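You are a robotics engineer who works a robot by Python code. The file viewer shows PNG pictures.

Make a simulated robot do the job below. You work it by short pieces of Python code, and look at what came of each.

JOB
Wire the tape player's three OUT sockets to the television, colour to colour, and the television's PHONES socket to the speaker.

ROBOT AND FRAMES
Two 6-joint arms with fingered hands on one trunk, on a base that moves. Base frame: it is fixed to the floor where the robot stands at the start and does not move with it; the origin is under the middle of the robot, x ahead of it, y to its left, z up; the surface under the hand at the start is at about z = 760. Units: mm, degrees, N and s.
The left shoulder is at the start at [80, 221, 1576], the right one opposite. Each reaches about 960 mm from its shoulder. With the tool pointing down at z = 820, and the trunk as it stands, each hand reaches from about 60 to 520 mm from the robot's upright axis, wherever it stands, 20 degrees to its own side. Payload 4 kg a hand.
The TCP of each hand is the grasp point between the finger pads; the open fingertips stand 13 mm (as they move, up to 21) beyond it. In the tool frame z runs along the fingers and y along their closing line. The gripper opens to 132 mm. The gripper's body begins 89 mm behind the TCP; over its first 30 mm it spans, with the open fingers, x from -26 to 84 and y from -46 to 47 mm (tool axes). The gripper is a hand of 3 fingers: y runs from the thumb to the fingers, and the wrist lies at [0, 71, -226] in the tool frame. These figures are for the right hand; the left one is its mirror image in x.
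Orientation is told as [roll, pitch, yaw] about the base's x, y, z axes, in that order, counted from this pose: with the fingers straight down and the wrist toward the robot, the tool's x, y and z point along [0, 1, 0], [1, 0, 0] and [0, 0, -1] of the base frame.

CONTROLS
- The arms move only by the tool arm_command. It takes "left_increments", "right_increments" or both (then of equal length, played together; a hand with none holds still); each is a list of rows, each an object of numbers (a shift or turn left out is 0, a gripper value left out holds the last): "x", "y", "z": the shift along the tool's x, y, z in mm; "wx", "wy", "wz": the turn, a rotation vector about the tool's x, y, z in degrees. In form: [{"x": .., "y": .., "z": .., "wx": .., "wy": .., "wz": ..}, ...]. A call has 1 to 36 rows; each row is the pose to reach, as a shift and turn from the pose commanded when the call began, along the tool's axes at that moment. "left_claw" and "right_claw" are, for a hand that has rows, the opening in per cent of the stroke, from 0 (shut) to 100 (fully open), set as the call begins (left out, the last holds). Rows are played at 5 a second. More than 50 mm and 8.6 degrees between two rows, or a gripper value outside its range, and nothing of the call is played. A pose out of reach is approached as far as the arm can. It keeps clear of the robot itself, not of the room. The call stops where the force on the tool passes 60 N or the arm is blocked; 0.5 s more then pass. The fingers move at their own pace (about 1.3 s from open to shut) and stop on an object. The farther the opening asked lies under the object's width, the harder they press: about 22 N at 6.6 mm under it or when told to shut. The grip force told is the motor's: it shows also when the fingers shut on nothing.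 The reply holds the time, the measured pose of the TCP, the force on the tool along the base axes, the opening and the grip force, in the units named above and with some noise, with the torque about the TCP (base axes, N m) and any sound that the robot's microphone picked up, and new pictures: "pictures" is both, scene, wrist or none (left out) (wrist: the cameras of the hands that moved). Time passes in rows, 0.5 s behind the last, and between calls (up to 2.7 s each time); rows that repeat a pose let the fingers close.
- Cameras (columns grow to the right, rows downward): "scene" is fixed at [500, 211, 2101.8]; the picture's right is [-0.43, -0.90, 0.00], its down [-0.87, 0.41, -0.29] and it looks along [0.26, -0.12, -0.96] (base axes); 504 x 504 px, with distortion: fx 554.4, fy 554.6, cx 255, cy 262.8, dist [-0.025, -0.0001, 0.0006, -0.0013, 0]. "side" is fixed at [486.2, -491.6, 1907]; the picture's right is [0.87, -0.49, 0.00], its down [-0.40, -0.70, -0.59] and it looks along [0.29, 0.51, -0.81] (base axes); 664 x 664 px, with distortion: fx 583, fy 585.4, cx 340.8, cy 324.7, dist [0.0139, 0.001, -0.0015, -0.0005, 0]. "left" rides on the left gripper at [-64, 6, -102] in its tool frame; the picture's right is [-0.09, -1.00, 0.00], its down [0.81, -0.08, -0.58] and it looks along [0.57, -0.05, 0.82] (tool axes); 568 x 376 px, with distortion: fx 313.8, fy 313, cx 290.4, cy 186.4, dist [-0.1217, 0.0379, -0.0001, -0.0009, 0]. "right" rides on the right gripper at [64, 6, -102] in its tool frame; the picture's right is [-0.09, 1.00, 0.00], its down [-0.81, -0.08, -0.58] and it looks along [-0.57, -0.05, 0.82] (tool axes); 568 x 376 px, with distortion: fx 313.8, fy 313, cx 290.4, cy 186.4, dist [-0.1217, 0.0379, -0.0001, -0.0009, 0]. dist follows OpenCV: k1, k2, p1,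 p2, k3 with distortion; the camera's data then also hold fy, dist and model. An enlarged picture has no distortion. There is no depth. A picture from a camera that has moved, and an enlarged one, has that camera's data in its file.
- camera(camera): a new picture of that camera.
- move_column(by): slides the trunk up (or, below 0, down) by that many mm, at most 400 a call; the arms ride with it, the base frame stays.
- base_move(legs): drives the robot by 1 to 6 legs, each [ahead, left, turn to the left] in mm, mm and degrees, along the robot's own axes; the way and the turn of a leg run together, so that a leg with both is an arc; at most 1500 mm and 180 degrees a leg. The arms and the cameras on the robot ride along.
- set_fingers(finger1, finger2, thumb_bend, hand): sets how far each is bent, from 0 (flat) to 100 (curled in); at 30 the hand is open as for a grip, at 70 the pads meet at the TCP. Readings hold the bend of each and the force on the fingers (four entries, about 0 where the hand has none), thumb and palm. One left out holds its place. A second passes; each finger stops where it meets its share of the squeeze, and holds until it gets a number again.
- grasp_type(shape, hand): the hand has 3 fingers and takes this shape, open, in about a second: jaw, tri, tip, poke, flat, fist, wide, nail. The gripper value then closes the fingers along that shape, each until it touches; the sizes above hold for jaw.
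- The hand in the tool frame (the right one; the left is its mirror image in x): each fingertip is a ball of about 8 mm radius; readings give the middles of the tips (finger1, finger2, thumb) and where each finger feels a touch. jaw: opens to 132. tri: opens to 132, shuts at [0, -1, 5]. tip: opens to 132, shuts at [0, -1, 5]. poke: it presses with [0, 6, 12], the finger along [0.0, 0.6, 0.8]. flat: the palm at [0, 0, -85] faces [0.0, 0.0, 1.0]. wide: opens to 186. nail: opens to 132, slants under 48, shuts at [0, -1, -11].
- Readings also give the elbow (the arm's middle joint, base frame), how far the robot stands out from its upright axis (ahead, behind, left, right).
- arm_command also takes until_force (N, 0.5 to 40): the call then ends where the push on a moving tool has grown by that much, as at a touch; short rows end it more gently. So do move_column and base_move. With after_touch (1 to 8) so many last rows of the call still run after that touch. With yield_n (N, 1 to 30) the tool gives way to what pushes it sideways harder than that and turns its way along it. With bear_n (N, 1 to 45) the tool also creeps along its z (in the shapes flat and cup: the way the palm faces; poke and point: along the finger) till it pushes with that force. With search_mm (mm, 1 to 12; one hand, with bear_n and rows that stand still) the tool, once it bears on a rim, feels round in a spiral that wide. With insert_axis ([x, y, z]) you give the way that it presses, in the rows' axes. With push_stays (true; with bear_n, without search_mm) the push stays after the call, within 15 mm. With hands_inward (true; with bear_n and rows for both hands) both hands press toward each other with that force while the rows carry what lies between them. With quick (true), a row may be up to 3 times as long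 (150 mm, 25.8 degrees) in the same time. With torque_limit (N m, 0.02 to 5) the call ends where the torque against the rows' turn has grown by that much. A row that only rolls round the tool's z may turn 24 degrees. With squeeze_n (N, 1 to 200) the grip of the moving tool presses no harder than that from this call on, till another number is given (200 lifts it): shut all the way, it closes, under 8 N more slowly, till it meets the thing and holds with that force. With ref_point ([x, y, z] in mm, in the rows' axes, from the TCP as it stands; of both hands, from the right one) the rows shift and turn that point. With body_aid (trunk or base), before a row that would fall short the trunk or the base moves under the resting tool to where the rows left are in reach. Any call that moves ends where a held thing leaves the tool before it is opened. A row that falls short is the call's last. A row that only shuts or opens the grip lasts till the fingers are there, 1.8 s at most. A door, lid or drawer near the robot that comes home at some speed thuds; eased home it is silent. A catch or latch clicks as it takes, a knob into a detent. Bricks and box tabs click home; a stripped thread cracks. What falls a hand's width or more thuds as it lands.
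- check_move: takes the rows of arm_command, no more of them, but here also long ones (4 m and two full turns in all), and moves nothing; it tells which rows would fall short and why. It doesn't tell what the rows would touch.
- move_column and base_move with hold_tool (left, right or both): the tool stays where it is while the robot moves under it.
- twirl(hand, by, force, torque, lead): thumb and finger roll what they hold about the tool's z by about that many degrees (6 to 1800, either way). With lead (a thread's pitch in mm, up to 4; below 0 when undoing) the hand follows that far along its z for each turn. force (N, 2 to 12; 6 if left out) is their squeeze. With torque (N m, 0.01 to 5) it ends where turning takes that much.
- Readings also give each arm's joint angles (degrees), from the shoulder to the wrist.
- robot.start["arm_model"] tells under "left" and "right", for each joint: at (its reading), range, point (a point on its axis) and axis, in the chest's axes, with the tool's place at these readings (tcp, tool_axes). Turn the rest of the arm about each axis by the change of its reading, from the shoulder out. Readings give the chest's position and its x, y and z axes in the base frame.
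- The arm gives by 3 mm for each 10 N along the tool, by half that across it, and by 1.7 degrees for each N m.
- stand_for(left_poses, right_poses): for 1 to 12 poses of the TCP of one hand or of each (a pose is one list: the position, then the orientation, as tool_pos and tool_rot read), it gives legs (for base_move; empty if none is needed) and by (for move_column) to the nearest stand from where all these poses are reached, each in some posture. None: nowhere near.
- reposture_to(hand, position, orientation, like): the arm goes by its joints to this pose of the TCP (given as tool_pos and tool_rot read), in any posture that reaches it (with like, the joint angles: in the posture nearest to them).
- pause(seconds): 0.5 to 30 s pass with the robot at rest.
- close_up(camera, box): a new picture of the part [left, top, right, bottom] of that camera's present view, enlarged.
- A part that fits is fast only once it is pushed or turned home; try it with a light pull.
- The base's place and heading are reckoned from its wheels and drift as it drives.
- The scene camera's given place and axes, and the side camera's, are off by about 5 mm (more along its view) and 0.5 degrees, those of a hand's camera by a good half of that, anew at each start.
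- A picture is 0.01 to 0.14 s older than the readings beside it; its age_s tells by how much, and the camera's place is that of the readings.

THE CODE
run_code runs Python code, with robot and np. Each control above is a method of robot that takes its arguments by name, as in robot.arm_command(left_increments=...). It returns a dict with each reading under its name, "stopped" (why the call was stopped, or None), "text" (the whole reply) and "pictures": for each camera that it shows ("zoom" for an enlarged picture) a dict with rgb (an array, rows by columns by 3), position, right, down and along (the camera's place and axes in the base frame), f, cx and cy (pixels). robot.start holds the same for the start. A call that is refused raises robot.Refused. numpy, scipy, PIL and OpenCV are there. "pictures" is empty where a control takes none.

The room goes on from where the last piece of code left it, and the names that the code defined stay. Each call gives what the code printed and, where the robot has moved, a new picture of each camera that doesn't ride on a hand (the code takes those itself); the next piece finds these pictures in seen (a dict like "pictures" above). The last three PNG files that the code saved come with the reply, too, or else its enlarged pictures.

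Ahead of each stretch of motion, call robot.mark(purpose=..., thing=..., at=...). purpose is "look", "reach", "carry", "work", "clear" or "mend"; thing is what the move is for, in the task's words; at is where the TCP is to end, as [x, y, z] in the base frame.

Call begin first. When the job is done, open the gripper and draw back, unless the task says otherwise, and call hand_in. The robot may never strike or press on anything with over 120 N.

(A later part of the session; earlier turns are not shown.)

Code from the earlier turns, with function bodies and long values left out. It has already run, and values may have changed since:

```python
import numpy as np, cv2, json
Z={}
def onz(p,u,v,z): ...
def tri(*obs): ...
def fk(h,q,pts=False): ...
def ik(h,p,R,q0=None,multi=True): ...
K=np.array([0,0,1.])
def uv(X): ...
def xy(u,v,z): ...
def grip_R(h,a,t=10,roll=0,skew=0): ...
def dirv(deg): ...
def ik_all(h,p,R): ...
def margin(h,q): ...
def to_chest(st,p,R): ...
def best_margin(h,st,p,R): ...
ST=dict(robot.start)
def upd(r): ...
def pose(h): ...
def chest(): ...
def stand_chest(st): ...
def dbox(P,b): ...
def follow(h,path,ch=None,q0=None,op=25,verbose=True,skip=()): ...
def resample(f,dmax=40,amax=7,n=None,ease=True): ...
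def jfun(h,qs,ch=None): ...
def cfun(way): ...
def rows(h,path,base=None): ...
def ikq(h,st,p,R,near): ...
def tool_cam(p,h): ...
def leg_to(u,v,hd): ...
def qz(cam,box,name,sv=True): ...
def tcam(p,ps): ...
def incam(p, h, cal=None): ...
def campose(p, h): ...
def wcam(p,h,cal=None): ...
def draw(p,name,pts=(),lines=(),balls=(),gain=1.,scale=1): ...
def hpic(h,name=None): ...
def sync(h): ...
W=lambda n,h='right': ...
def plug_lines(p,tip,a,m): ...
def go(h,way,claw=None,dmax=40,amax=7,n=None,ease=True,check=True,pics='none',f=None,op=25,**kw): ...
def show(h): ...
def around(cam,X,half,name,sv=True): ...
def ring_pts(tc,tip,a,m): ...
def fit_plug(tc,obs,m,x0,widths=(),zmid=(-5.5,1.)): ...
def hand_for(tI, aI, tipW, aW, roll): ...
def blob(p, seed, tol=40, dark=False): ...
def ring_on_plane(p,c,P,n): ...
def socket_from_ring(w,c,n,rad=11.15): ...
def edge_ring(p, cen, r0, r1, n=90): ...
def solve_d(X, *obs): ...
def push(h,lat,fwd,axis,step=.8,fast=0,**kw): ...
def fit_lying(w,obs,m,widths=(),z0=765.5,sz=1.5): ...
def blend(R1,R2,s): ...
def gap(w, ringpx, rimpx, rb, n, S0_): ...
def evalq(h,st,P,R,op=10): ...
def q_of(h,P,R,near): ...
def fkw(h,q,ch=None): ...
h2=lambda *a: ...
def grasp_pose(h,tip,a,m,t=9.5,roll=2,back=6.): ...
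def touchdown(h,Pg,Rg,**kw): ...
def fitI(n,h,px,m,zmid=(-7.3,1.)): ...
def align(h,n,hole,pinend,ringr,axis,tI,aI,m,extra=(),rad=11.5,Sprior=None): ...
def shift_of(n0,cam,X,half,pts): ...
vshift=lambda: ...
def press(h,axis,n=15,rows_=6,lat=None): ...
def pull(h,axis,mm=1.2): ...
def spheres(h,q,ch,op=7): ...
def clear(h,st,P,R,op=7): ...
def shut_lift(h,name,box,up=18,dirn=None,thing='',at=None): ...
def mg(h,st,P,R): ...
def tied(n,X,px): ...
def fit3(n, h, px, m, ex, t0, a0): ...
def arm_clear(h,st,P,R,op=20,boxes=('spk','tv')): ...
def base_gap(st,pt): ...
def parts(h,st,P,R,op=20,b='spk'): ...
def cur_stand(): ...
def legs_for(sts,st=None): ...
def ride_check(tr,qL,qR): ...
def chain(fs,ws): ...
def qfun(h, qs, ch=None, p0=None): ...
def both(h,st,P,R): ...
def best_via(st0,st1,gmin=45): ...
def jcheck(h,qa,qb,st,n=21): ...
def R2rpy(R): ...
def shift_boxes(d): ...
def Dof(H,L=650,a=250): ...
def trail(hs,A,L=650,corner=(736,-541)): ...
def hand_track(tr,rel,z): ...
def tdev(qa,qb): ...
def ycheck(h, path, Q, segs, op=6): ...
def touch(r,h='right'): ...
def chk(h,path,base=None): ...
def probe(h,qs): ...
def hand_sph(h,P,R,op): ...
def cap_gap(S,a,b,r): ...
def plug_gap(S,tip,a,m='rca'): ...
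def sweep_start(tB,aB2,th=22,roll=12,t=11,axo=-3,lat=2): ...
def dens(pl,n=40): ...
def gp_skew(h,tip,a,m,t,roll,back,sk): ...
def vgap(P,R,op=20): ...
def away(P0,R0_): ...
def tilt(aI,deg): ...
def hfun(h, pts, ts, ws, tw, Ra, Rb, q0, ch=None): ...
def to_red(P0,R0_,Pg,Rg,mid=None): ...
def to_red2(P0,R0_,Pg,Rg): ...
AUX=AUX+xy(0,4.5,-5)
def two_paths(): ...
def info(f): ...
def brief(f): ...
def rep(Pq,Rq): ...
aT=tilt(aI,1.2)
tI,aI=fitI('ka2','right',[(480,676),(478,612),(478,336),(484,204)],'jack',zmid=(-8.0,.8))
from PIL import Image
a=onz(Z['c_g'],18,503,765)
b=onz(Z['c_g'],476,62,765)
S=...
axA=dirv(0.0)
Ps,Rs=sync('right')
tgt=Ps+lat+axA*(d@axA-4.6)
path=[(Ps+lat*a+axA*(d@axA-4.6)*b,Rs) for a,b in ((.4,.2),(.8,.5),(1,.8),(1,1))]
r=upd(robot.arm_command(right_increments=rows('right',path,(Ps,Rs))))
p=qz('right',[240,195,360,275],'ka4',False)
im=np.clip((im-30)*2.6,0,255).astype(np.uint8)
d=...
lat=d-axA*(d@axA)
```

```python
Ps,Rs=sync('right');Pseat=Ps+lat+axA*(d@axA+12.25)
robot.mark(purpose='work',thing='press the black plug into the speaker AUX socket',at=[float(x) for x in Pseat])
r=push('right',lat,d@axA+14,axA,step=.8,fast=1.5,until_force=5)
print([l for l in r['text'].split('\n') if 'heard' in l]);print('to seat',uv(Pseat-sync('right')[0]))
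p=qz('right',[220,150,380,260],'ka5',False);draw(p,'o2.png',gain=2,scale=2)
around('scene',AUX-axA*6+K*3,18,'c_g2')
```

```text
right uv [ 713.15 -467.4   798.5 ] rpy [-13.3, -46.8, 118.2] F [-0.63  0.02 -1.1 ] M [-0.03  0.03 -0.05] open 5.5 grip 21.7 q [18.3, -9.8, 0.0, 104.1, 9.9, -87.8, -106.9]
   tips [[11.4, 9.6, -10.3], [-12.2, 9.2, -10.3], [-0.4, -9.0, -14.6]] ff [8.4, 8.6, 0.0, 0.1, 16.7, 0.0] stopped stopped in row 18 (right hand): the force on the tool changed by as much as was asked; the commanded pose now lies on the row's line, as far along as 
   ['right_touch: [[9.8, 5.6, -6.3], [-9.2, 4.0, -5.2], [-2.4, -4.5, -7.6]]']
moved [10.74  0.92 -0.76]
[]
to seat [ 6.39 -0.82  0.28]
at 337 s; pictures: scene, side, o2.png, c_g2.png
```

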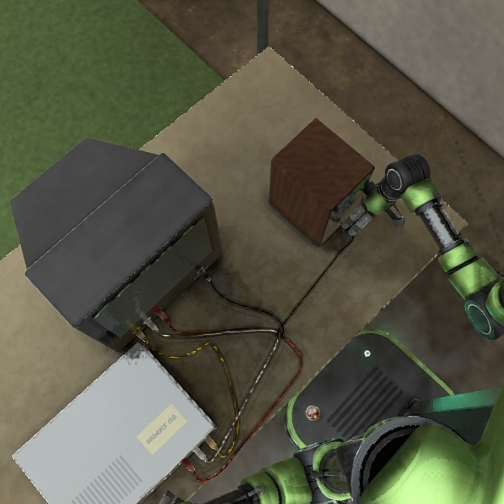

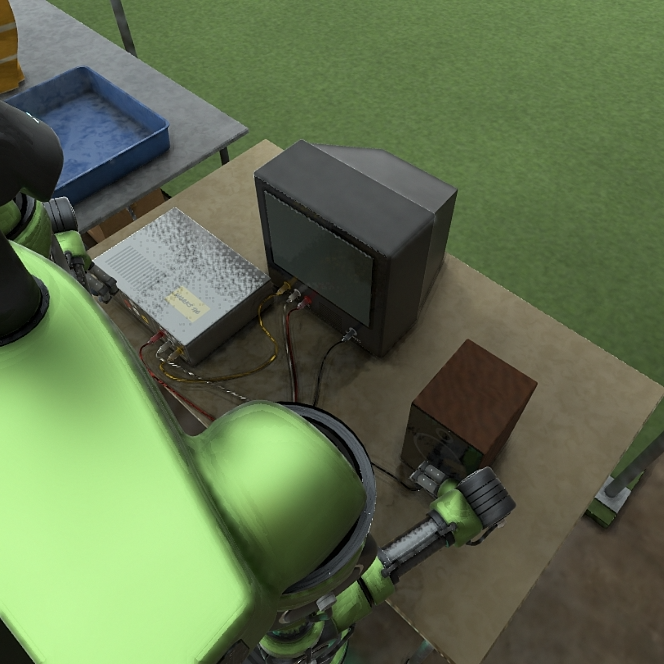

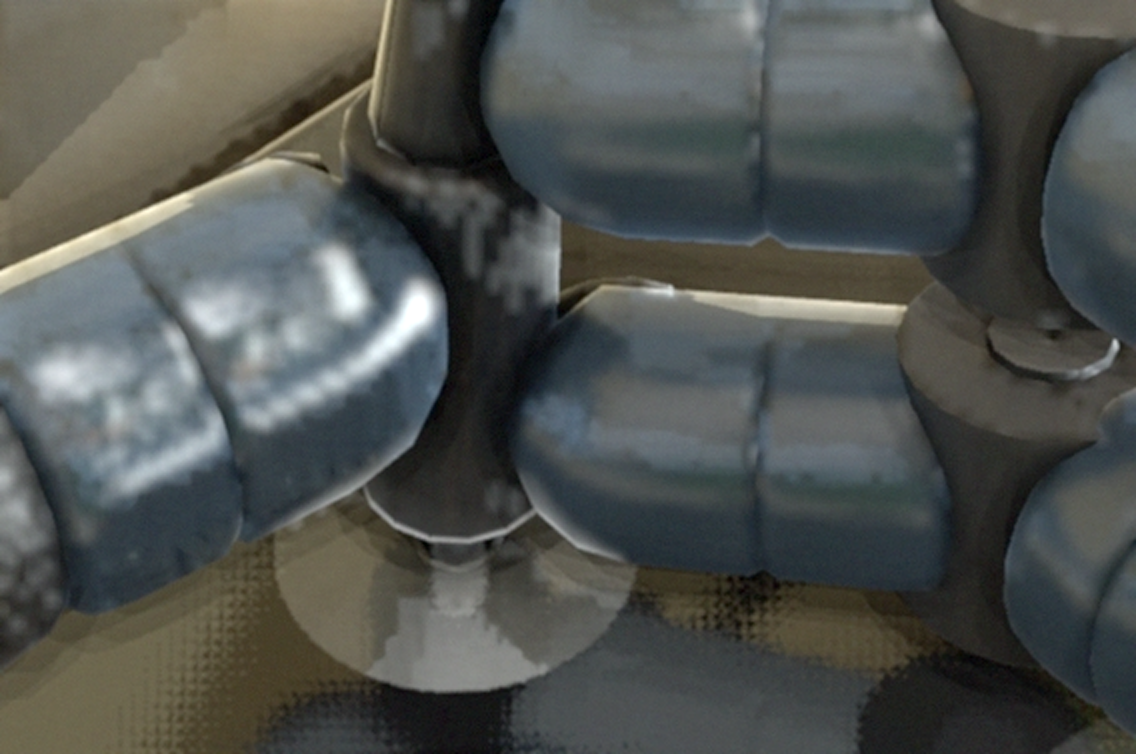

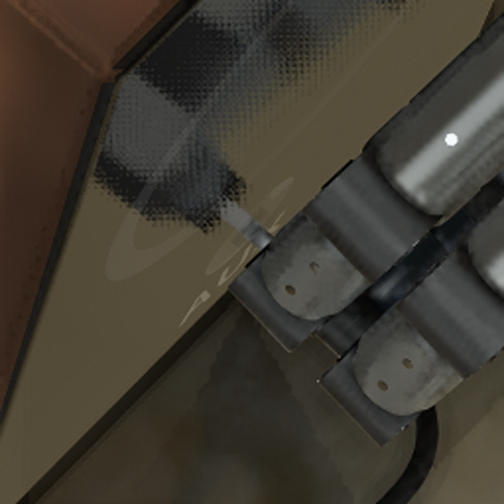

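```python
r=push('right',np.zeros(3),12.5,axA,step=1.2,fast=0,until_force=17)
print([l for l in r['text'].split('\n') if 'heard' in l]);print('to seat',uv(Pseat-sync('right')[0]),'F',uv(np.array(r['right_force'])))
p=qz('right',[220,150,380,260],'ka6',False);draw(p,'o2.png',gain=2,scale=2)
around('scene',AUX-axA*6+K*3,18,'c_g2')
```

```text
right uv [ 718.85 -468.41  799.6 ] rpy [-13.0, -46.9, 118.1] F [-13.46  -0.74   0.3 ] M [ 0.04 -0.07 -0.07] open 5.4 grip 21.5 q [17.8, -8.4, 0.0, 102.8, 9.8, -88.1, -106.4]
   tips [[11.4, 9.6, -10.3], [-11.3, 9.5, -10.9], [-0.4, -9.0, -14.6]] ff [10.2, 9.7, 0.0, 0.1, 18.9, 0.1] stopped 
   ['right_touch: [[8.4, 3.7, -8.4], [-10.4, 5.4, -5.9], [-0.9, -4.6, -8.4]]', 'heard: snap']
moved [ 5.84 -1.65  0.51]
['heard: snap']
to seat [ 0.55  0.83 -0.23] F [-13.46  -0.74   0.3 ]
at 339 s; pictures: scene, side, o2.png, c_g2.png
```

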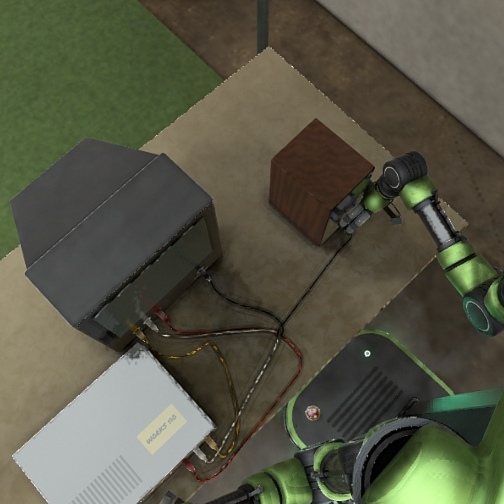

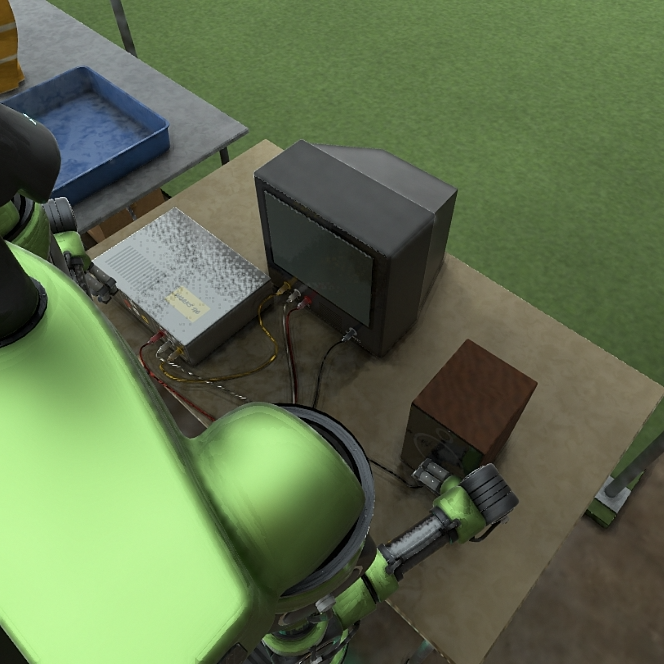

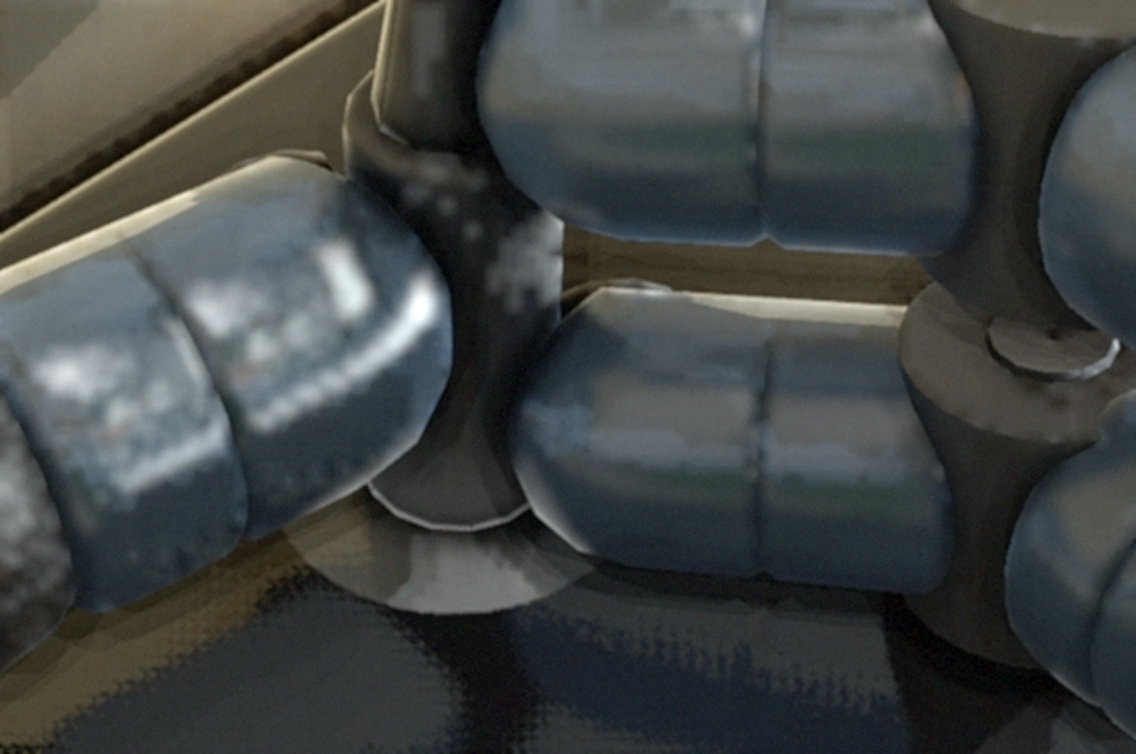

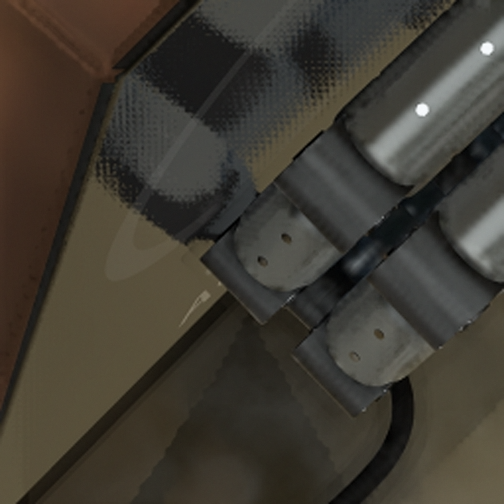

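```python
robot.mark(purpose='work',thing='light pull on the black plug in AUX',at=[float(x) for x in Pseat-axA*1.5])
r=pull('right',axA,8.0)
print([l for l in r['text'].split('\n') if 'heard' in l]);print('to seat',uv(Pseat-sync('right')[0]))
p=qz('right',[220,150,380,260],'ka7',False);draw(p,'o2.png',gain=2,scale=2)
```

```text
right uv [ 718.31 -468.43  799.7 ] rpy [-13.4, -46.9, 118.2] F [ 2.72 -0.14  0.  ] M [0.01 0.04 0.  ] open 5.4 grip 22.1 q [18.0, -9.0, 0.0, 103.5, 9.9, -87.8, -106.6]
   tips [[11.4, 9.6, -10.3], [-11.3, 9.5, -10.9], [-0.4, -9.0, -14.6]] ff [9.0, 8.6, 0.1, 0.0, 18.5, 0.0] stopped 
   ['right_mean force: [2.12, -0.36, 0.73]', 'right_touch: [[8.6, 4.4, -7.3], [-10.0, 6.1, -6.2], [-1.4, -4.9, -7.3]]']
mean uv [ 1.87 -1.06  0.73]
[]
to seat [ 0.32 -0.28 -0.93]
at 340 s; pictures: scene, side, o2.png
```

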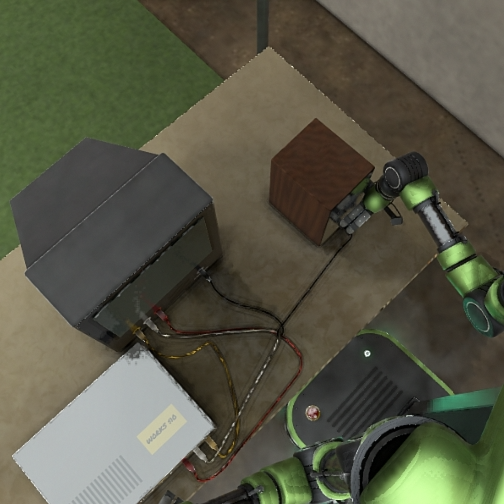

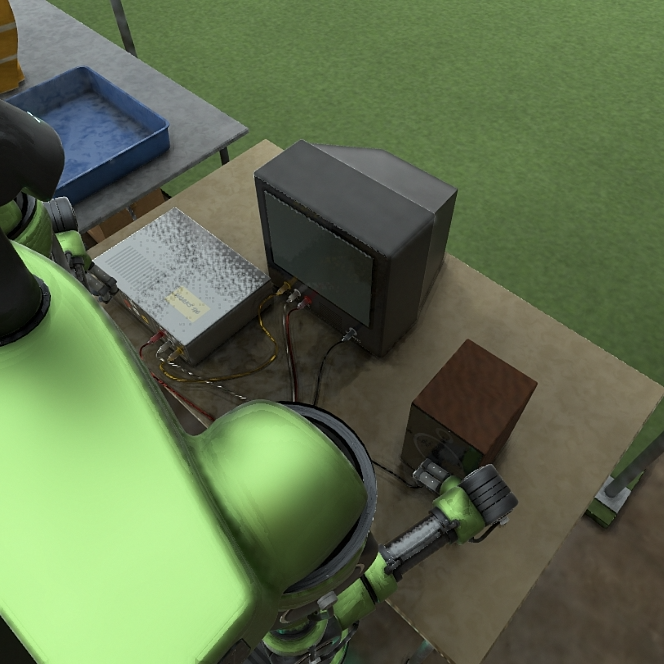

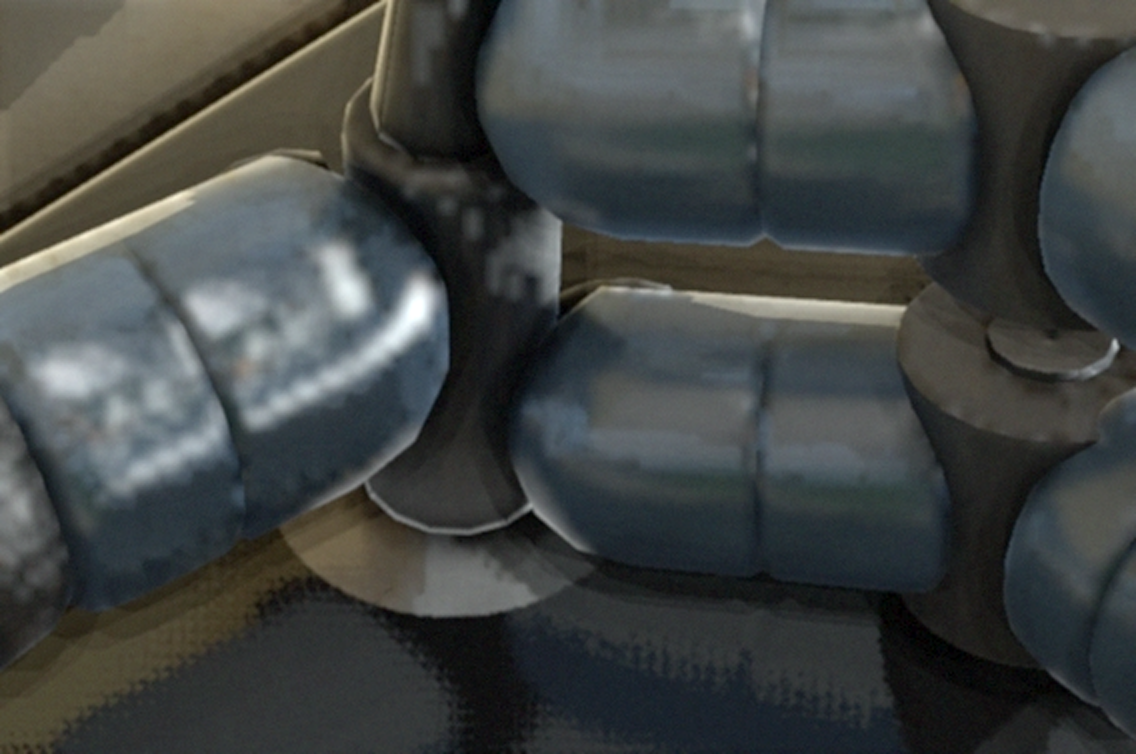

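```python
Ps,Rs=sync('right');zt=Rs[:,2]
Ppark=xy(655,-560,905)
q0=np.array(ST['right_joint angles'],float)
way1=[(Ps-zt*5,Rs),(Ps-zt*15-axA*1,Rs),(Ps-zt*30-axA*6,Rs),(Ps-zt*46-axA*15,Rs)]
_,Rpark=hand_for(tI,aT,AUX,axA,30)
path2=resample(cfun([way1[-1],(Ppark,Rpark)]),dmax=25,amax=6)
follow('right',way1+path2,op=20);t=chk('right',way1+path2);print(t)
assert 'every row' in t
robot.mark(purpose='clear',thing='black plug in the speaker AUX socket',at=[float(x) for x in Ppark])
r=upd(robot.arm_command(right_increments=[{}],right_claw=15));show('right');touch(r,'right')
Pn,Rn=sync('right');dl=Pn-Ps
way1=[(a+dl,b) for a,b in way1]
r=upd(robot.arm_command(right_increments=rows('right',way1,(Pn,Rn))));show('right');touch(r,'right')
print([l for l in r['text'].split('\n') if 'heard' in l])
p=qz('right',[180,90,400,280],'ka8',False);draw(p,'o2.png',gain=2,scale=2)
```

```text
right 10 rows; joint margin 12 at row 9 min|q6| 88 end [  27.  -13.  130.   -5. -103. -118.] {'spk:tip': (3, 0), 'spk:finger': (5, 0), 'table:tip': (24, 0), 'table:finger': (21, 0)}
every row is in reach
right uv [ 716.57 -468.22  798.8 ] rpy [-13.3, -46.9, 118.3] F [1.06 0.57 0.2 ] M [-0.01 -0.02  0.01] open 19.6 grip 0.1 q [18.0, -9.1, 0.0, 103.5, 9.9, -87.8, -106.6]
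   tips [[11.8, 18.2, -10.6], [-11.6, 18.4, -10.3], [0.3, -19.8, -12.0]] ff [0.1, 0.1, 0.1, 0.0, 0.0, 0.1] stopped 
   ['right_mean force: [1.61, -0.28, 0.68]']
right uv [ 695.07 -502.75  829.7 ] rpy [-13.4, -46.9, 118.2] F [-0.27  0.42  0.  ] M [ 0.03 -0.01  0.  ] open 19.7 grip 0.0 q [25.2, -10.2, 0.0, 109.6, 10.7, -93.9, -112.7]
   tips [[11.8, 18.2, -10.6], [-11.6, 18.4, -10.3], [0.3, -19.8, -12.0]] ff [0.0, 0.0, 0.0, 0.1, 0.0, 0.1] stopped 
   []
[]
at 343 s; pictures: scene, side, o2.png
```

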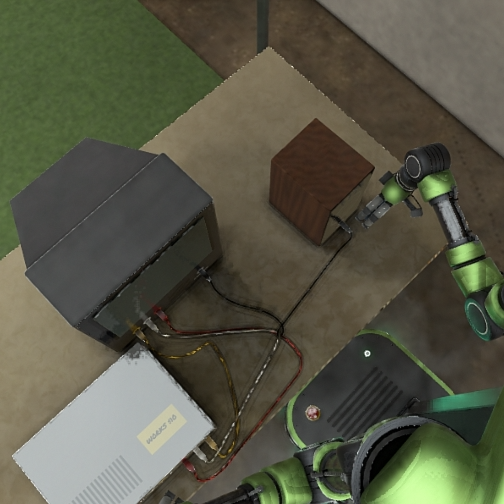

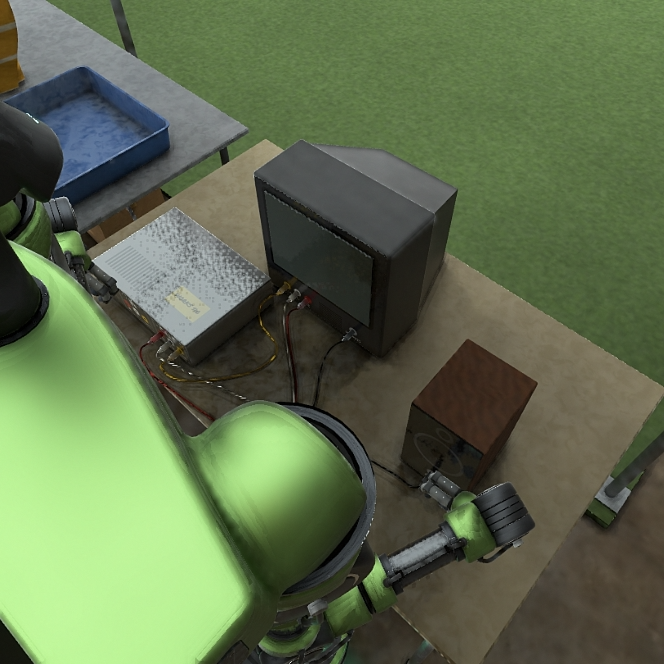

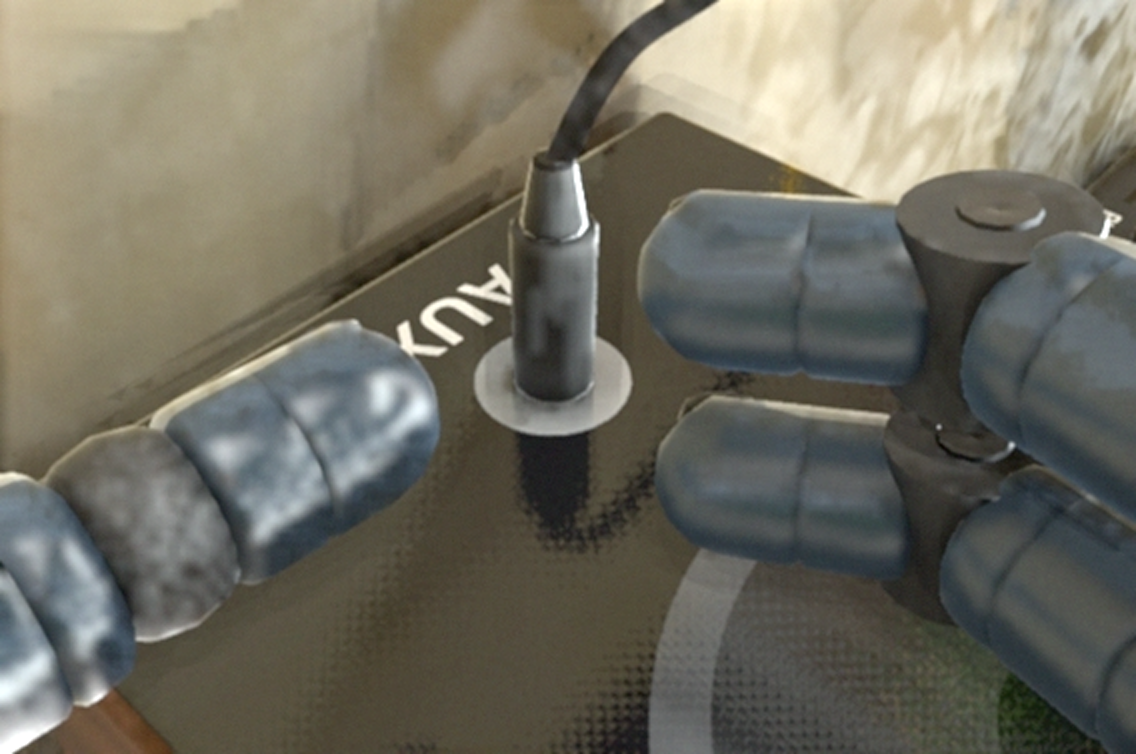

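```python
Pn,Rn=sync('right');Ppark=xy(645,-595,885)
path2=resample(cfun([(Pn,Rn),(Ppark,Rpark)]),dmax=28,amax=6)
follow('right',path2,op=70);t=chk('right',path2);print(t)
assert 'every row' in t
robot.mark(purpose='clear',thing='hands away from the speaker and the leads',at=[float(x) for x in Ppark])
r=upd(robot.arm_command(right_increments=rows('right',path2,(Pn,Rn)),left_increments=[{}]*len(path2),right_claw=55,left_claw=55));show('right');show('left');touch(r,'right');touch(r,'left')
print([l for l in r['text'].split('\n') if 'heard' in l])
p=qz('side',[255,265,375,355],'f_tv',False);draw(p,'f1.png',gain=2,scale=1.5 if False else 2)
p=qz('side',[125,305,205,375],'f_vcr',False);draw(p,'f2.png',gain=2,scale=2)
p=qz('scene',[120,200,380,500],'f_all',False);draw(p,'f3.png',gain=1.5,scale=2)
```

```text
right 6 rows; joint margin 16 at row 5 min|q6| 95 end [  34.  -13.  126.   -4.  -99. -124.] {'spk:tip': (33, 0), 'spk:finger': (35, 0), 'table:tip': (41, 0), 'table:finger': (39, 0)}
every row is in reach
right uv [ 644.27 -594.08  884.  ] rpy [-10.7, -29.6, 115.3] F [-0.02  0.54  0.1 ] M [-0.02 -0.02  0.  ] open 72.0 grip 0.2 q [34.5, -13.3, 0.0, 126.1, -3.0, -99.5, -124.2]
   tips [[11.3, 45.4, 5.4], [-12.3, 44.3, 5.1], [0.1, -45.7, 3.5]] ff [0.0, 0.0, 0.1, 0.1, 0.0, 0.1] stopped 
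left uv [553.48 269.87 925.5 ] rpy [4.7, -18.3, -60.0] F [-0.29 -0.21  0.9 ] M [-0.03 -0.01  0.02] open 72.2 grip 0.1 q [62.7, 0.9, 0.0, 120.8, -10.2, -101.6, -144.4]
   tips [[-12.8, 45.1, 5.1], [12.1, 43.9, 4.7], [-0.1, -44.5, 3.1]] ff [0.0, 0.0, 0.0, 0.0, 0.1, 0.0] stopped 
   []
   []
[]
at 345 s; pictures: scene, side, f1.png, f2.png, f3.png
```

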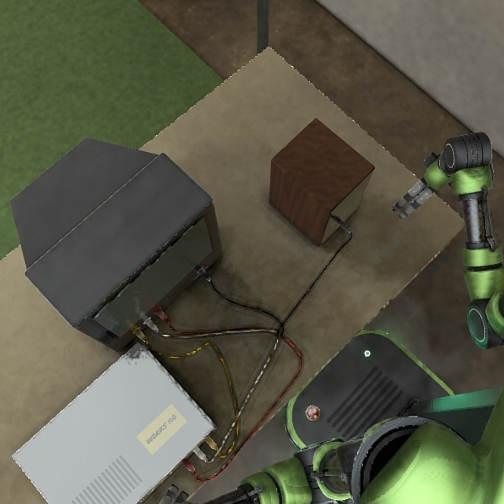

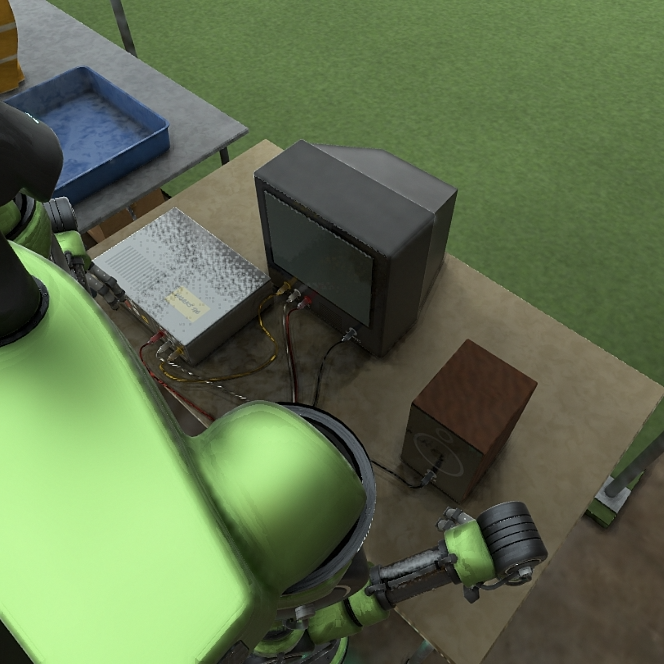

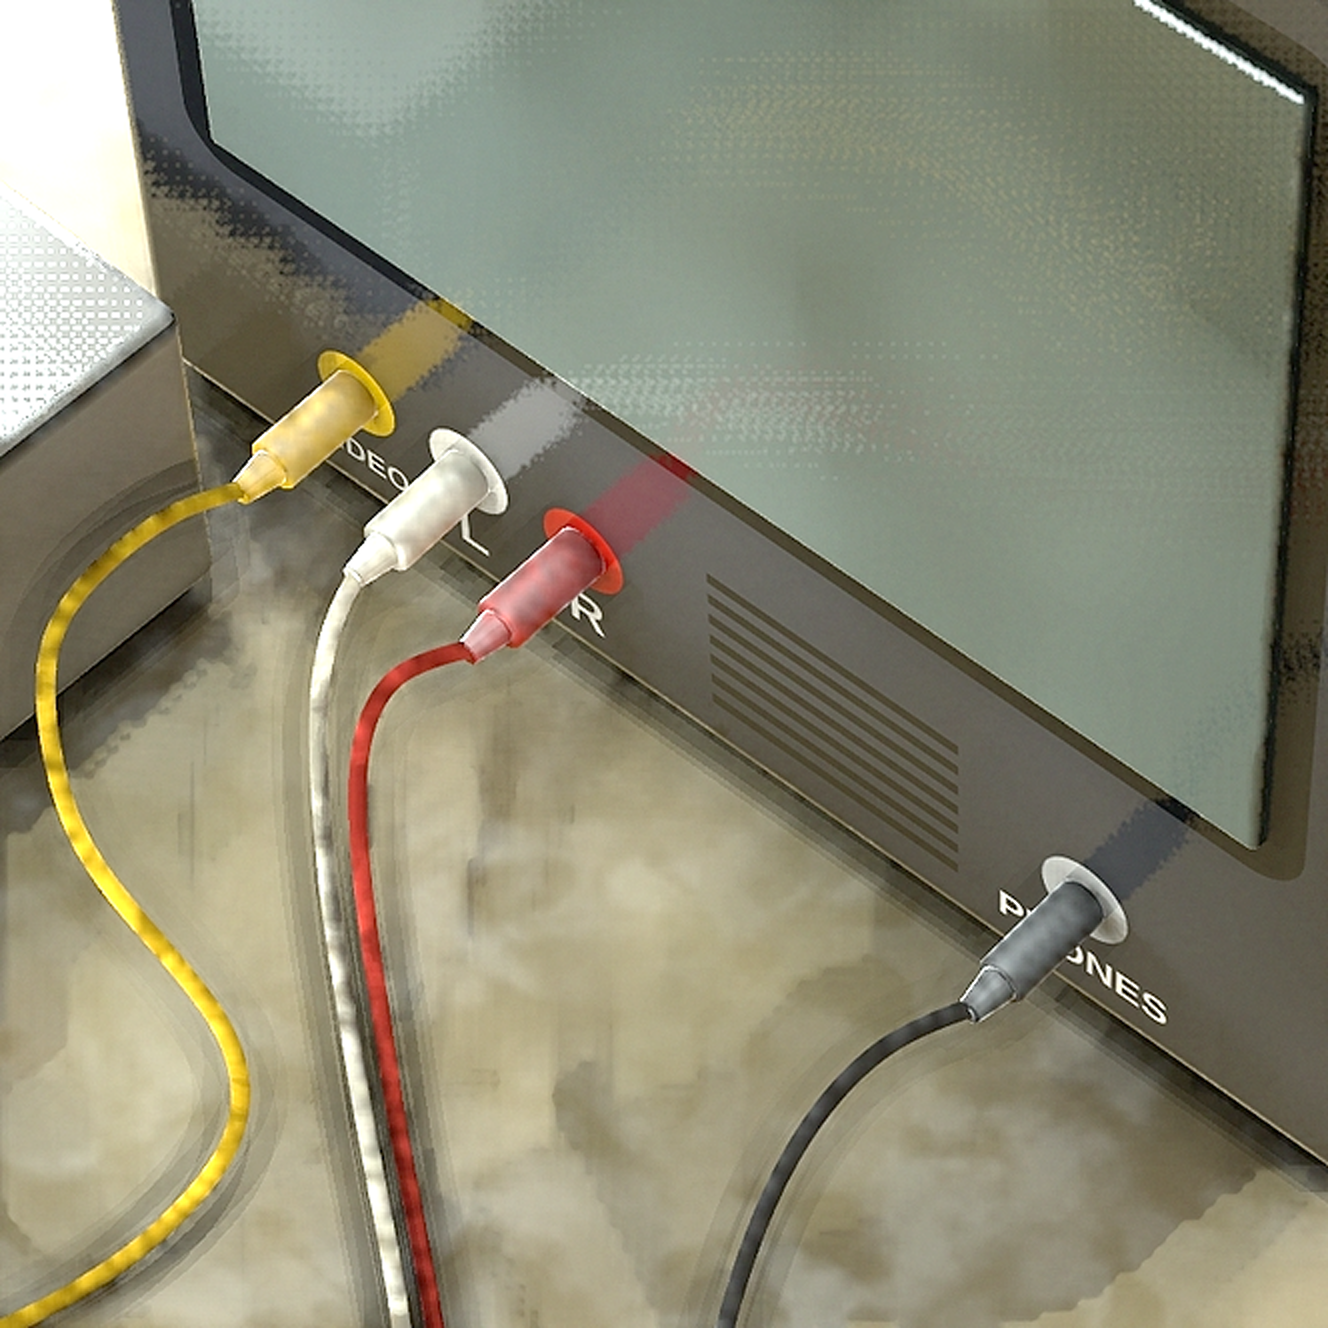

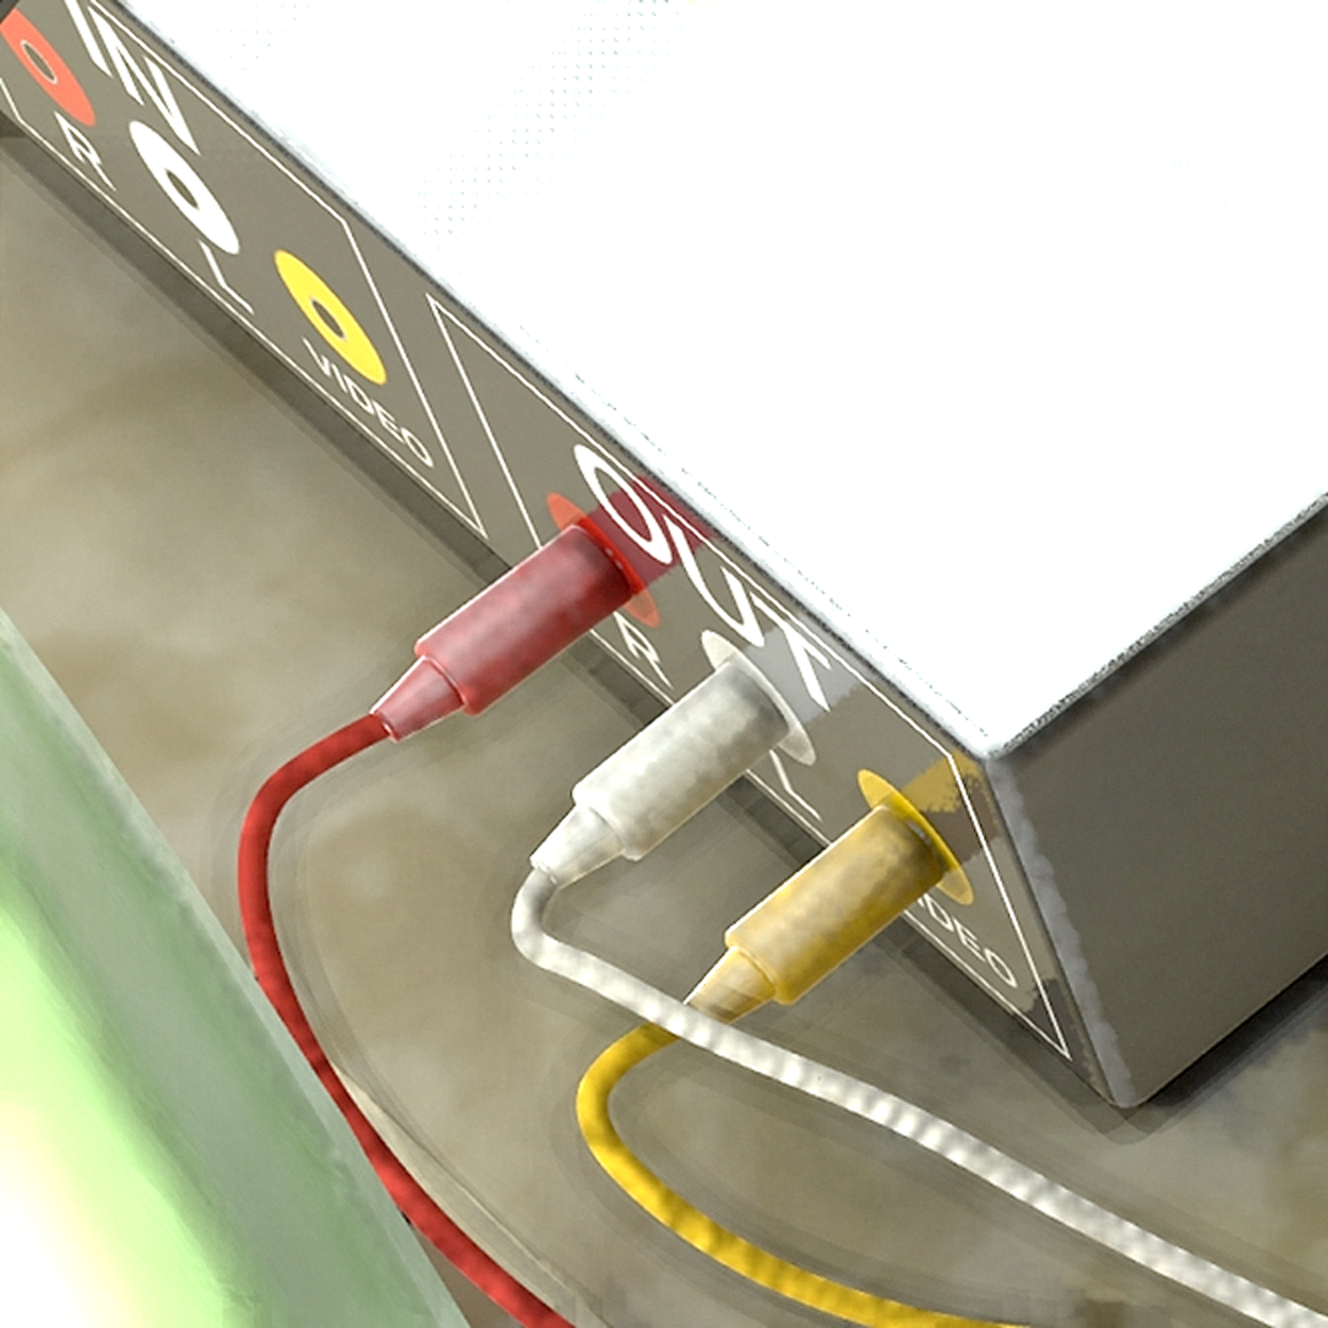

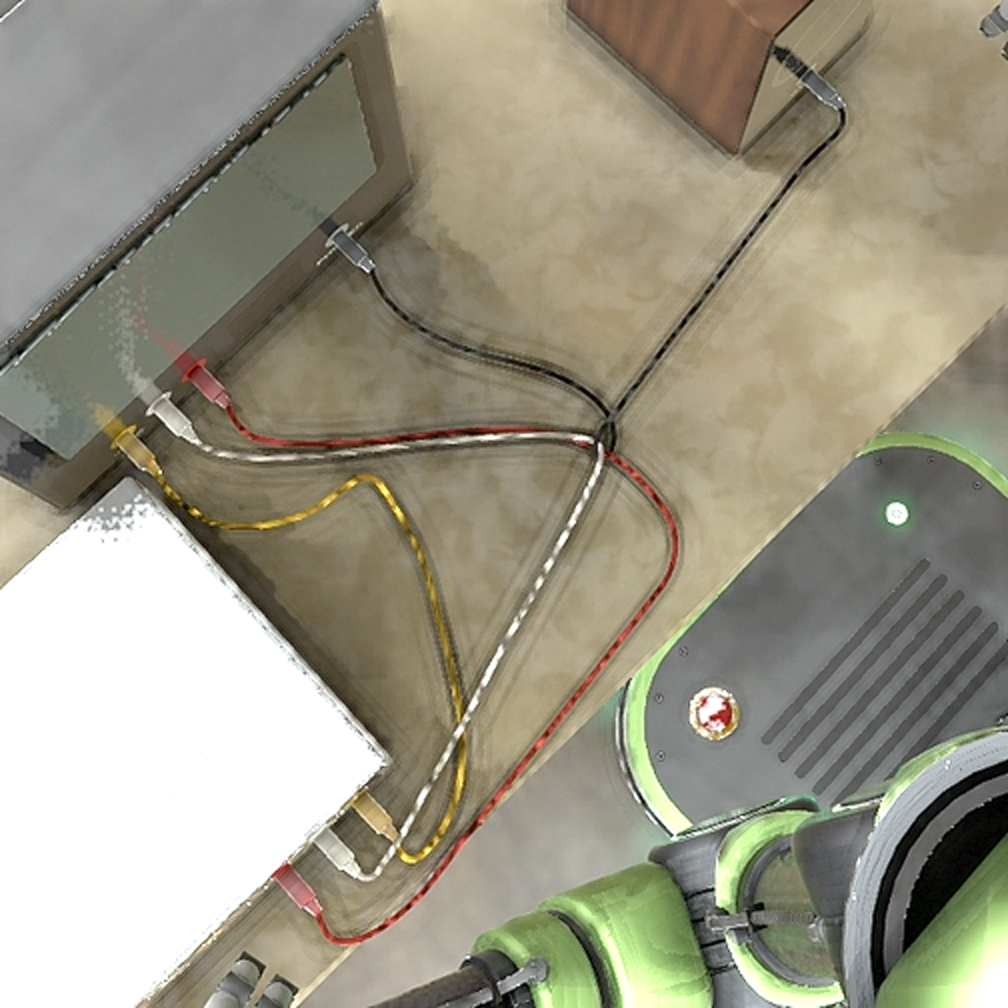

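```python
p=qz('side',[400,450,460,510],'f_aux',False);draw(p,'f1.png',gain=2,scale=1)
a=robot.start['pictures']['scene']['rgb'];b=robot.camera(camera='scene')['pictures']['scene']['rgb']
Image.fromarray(np.hstack([a,b,((a.astype(int)+b)//2).astype(np.uint8)])).save('f2.png')
```

```text
at 345 s; pictures: f1.png, f2.png
```

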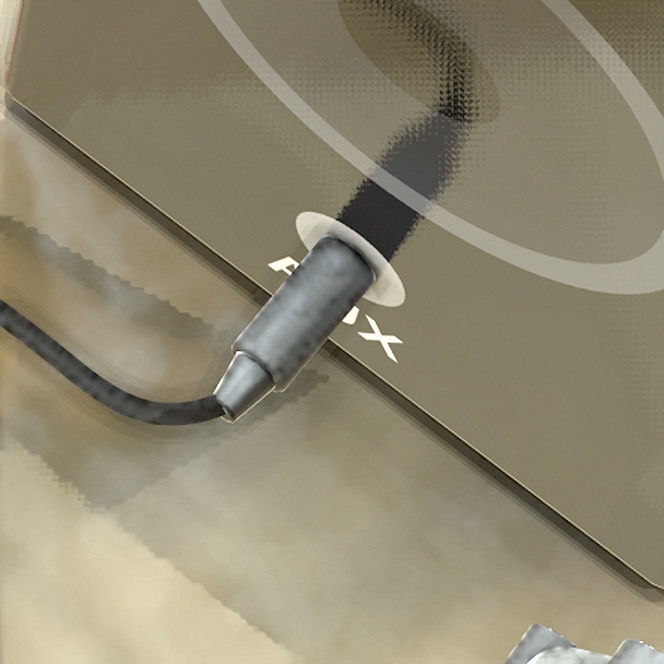

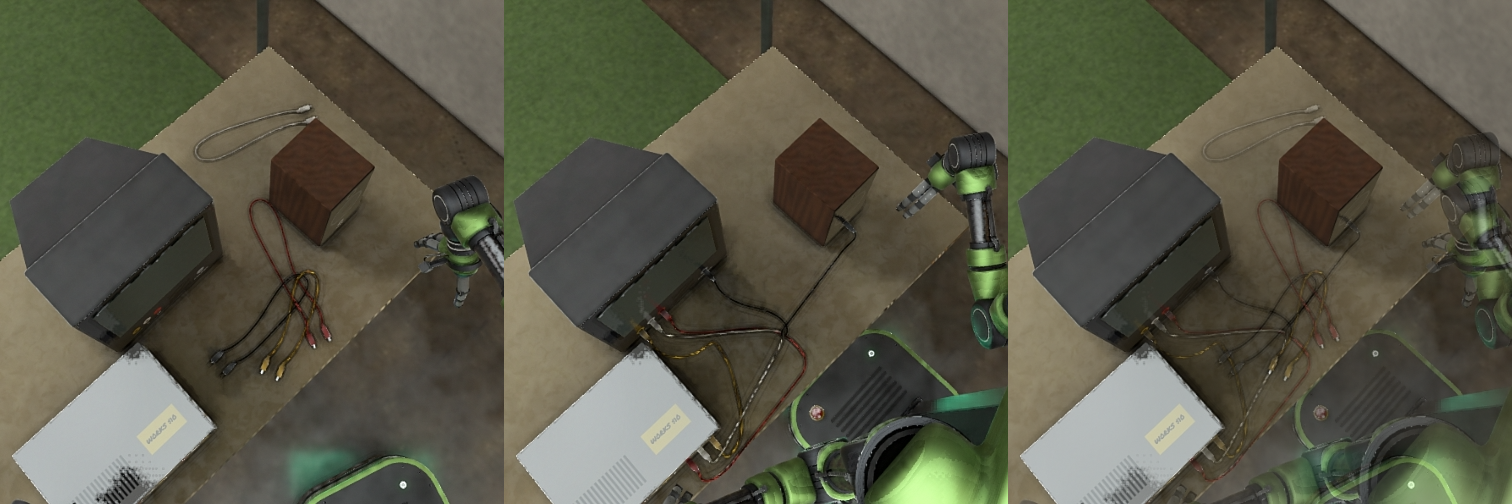

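Request:
hand_in()

```text
Handed in.
```

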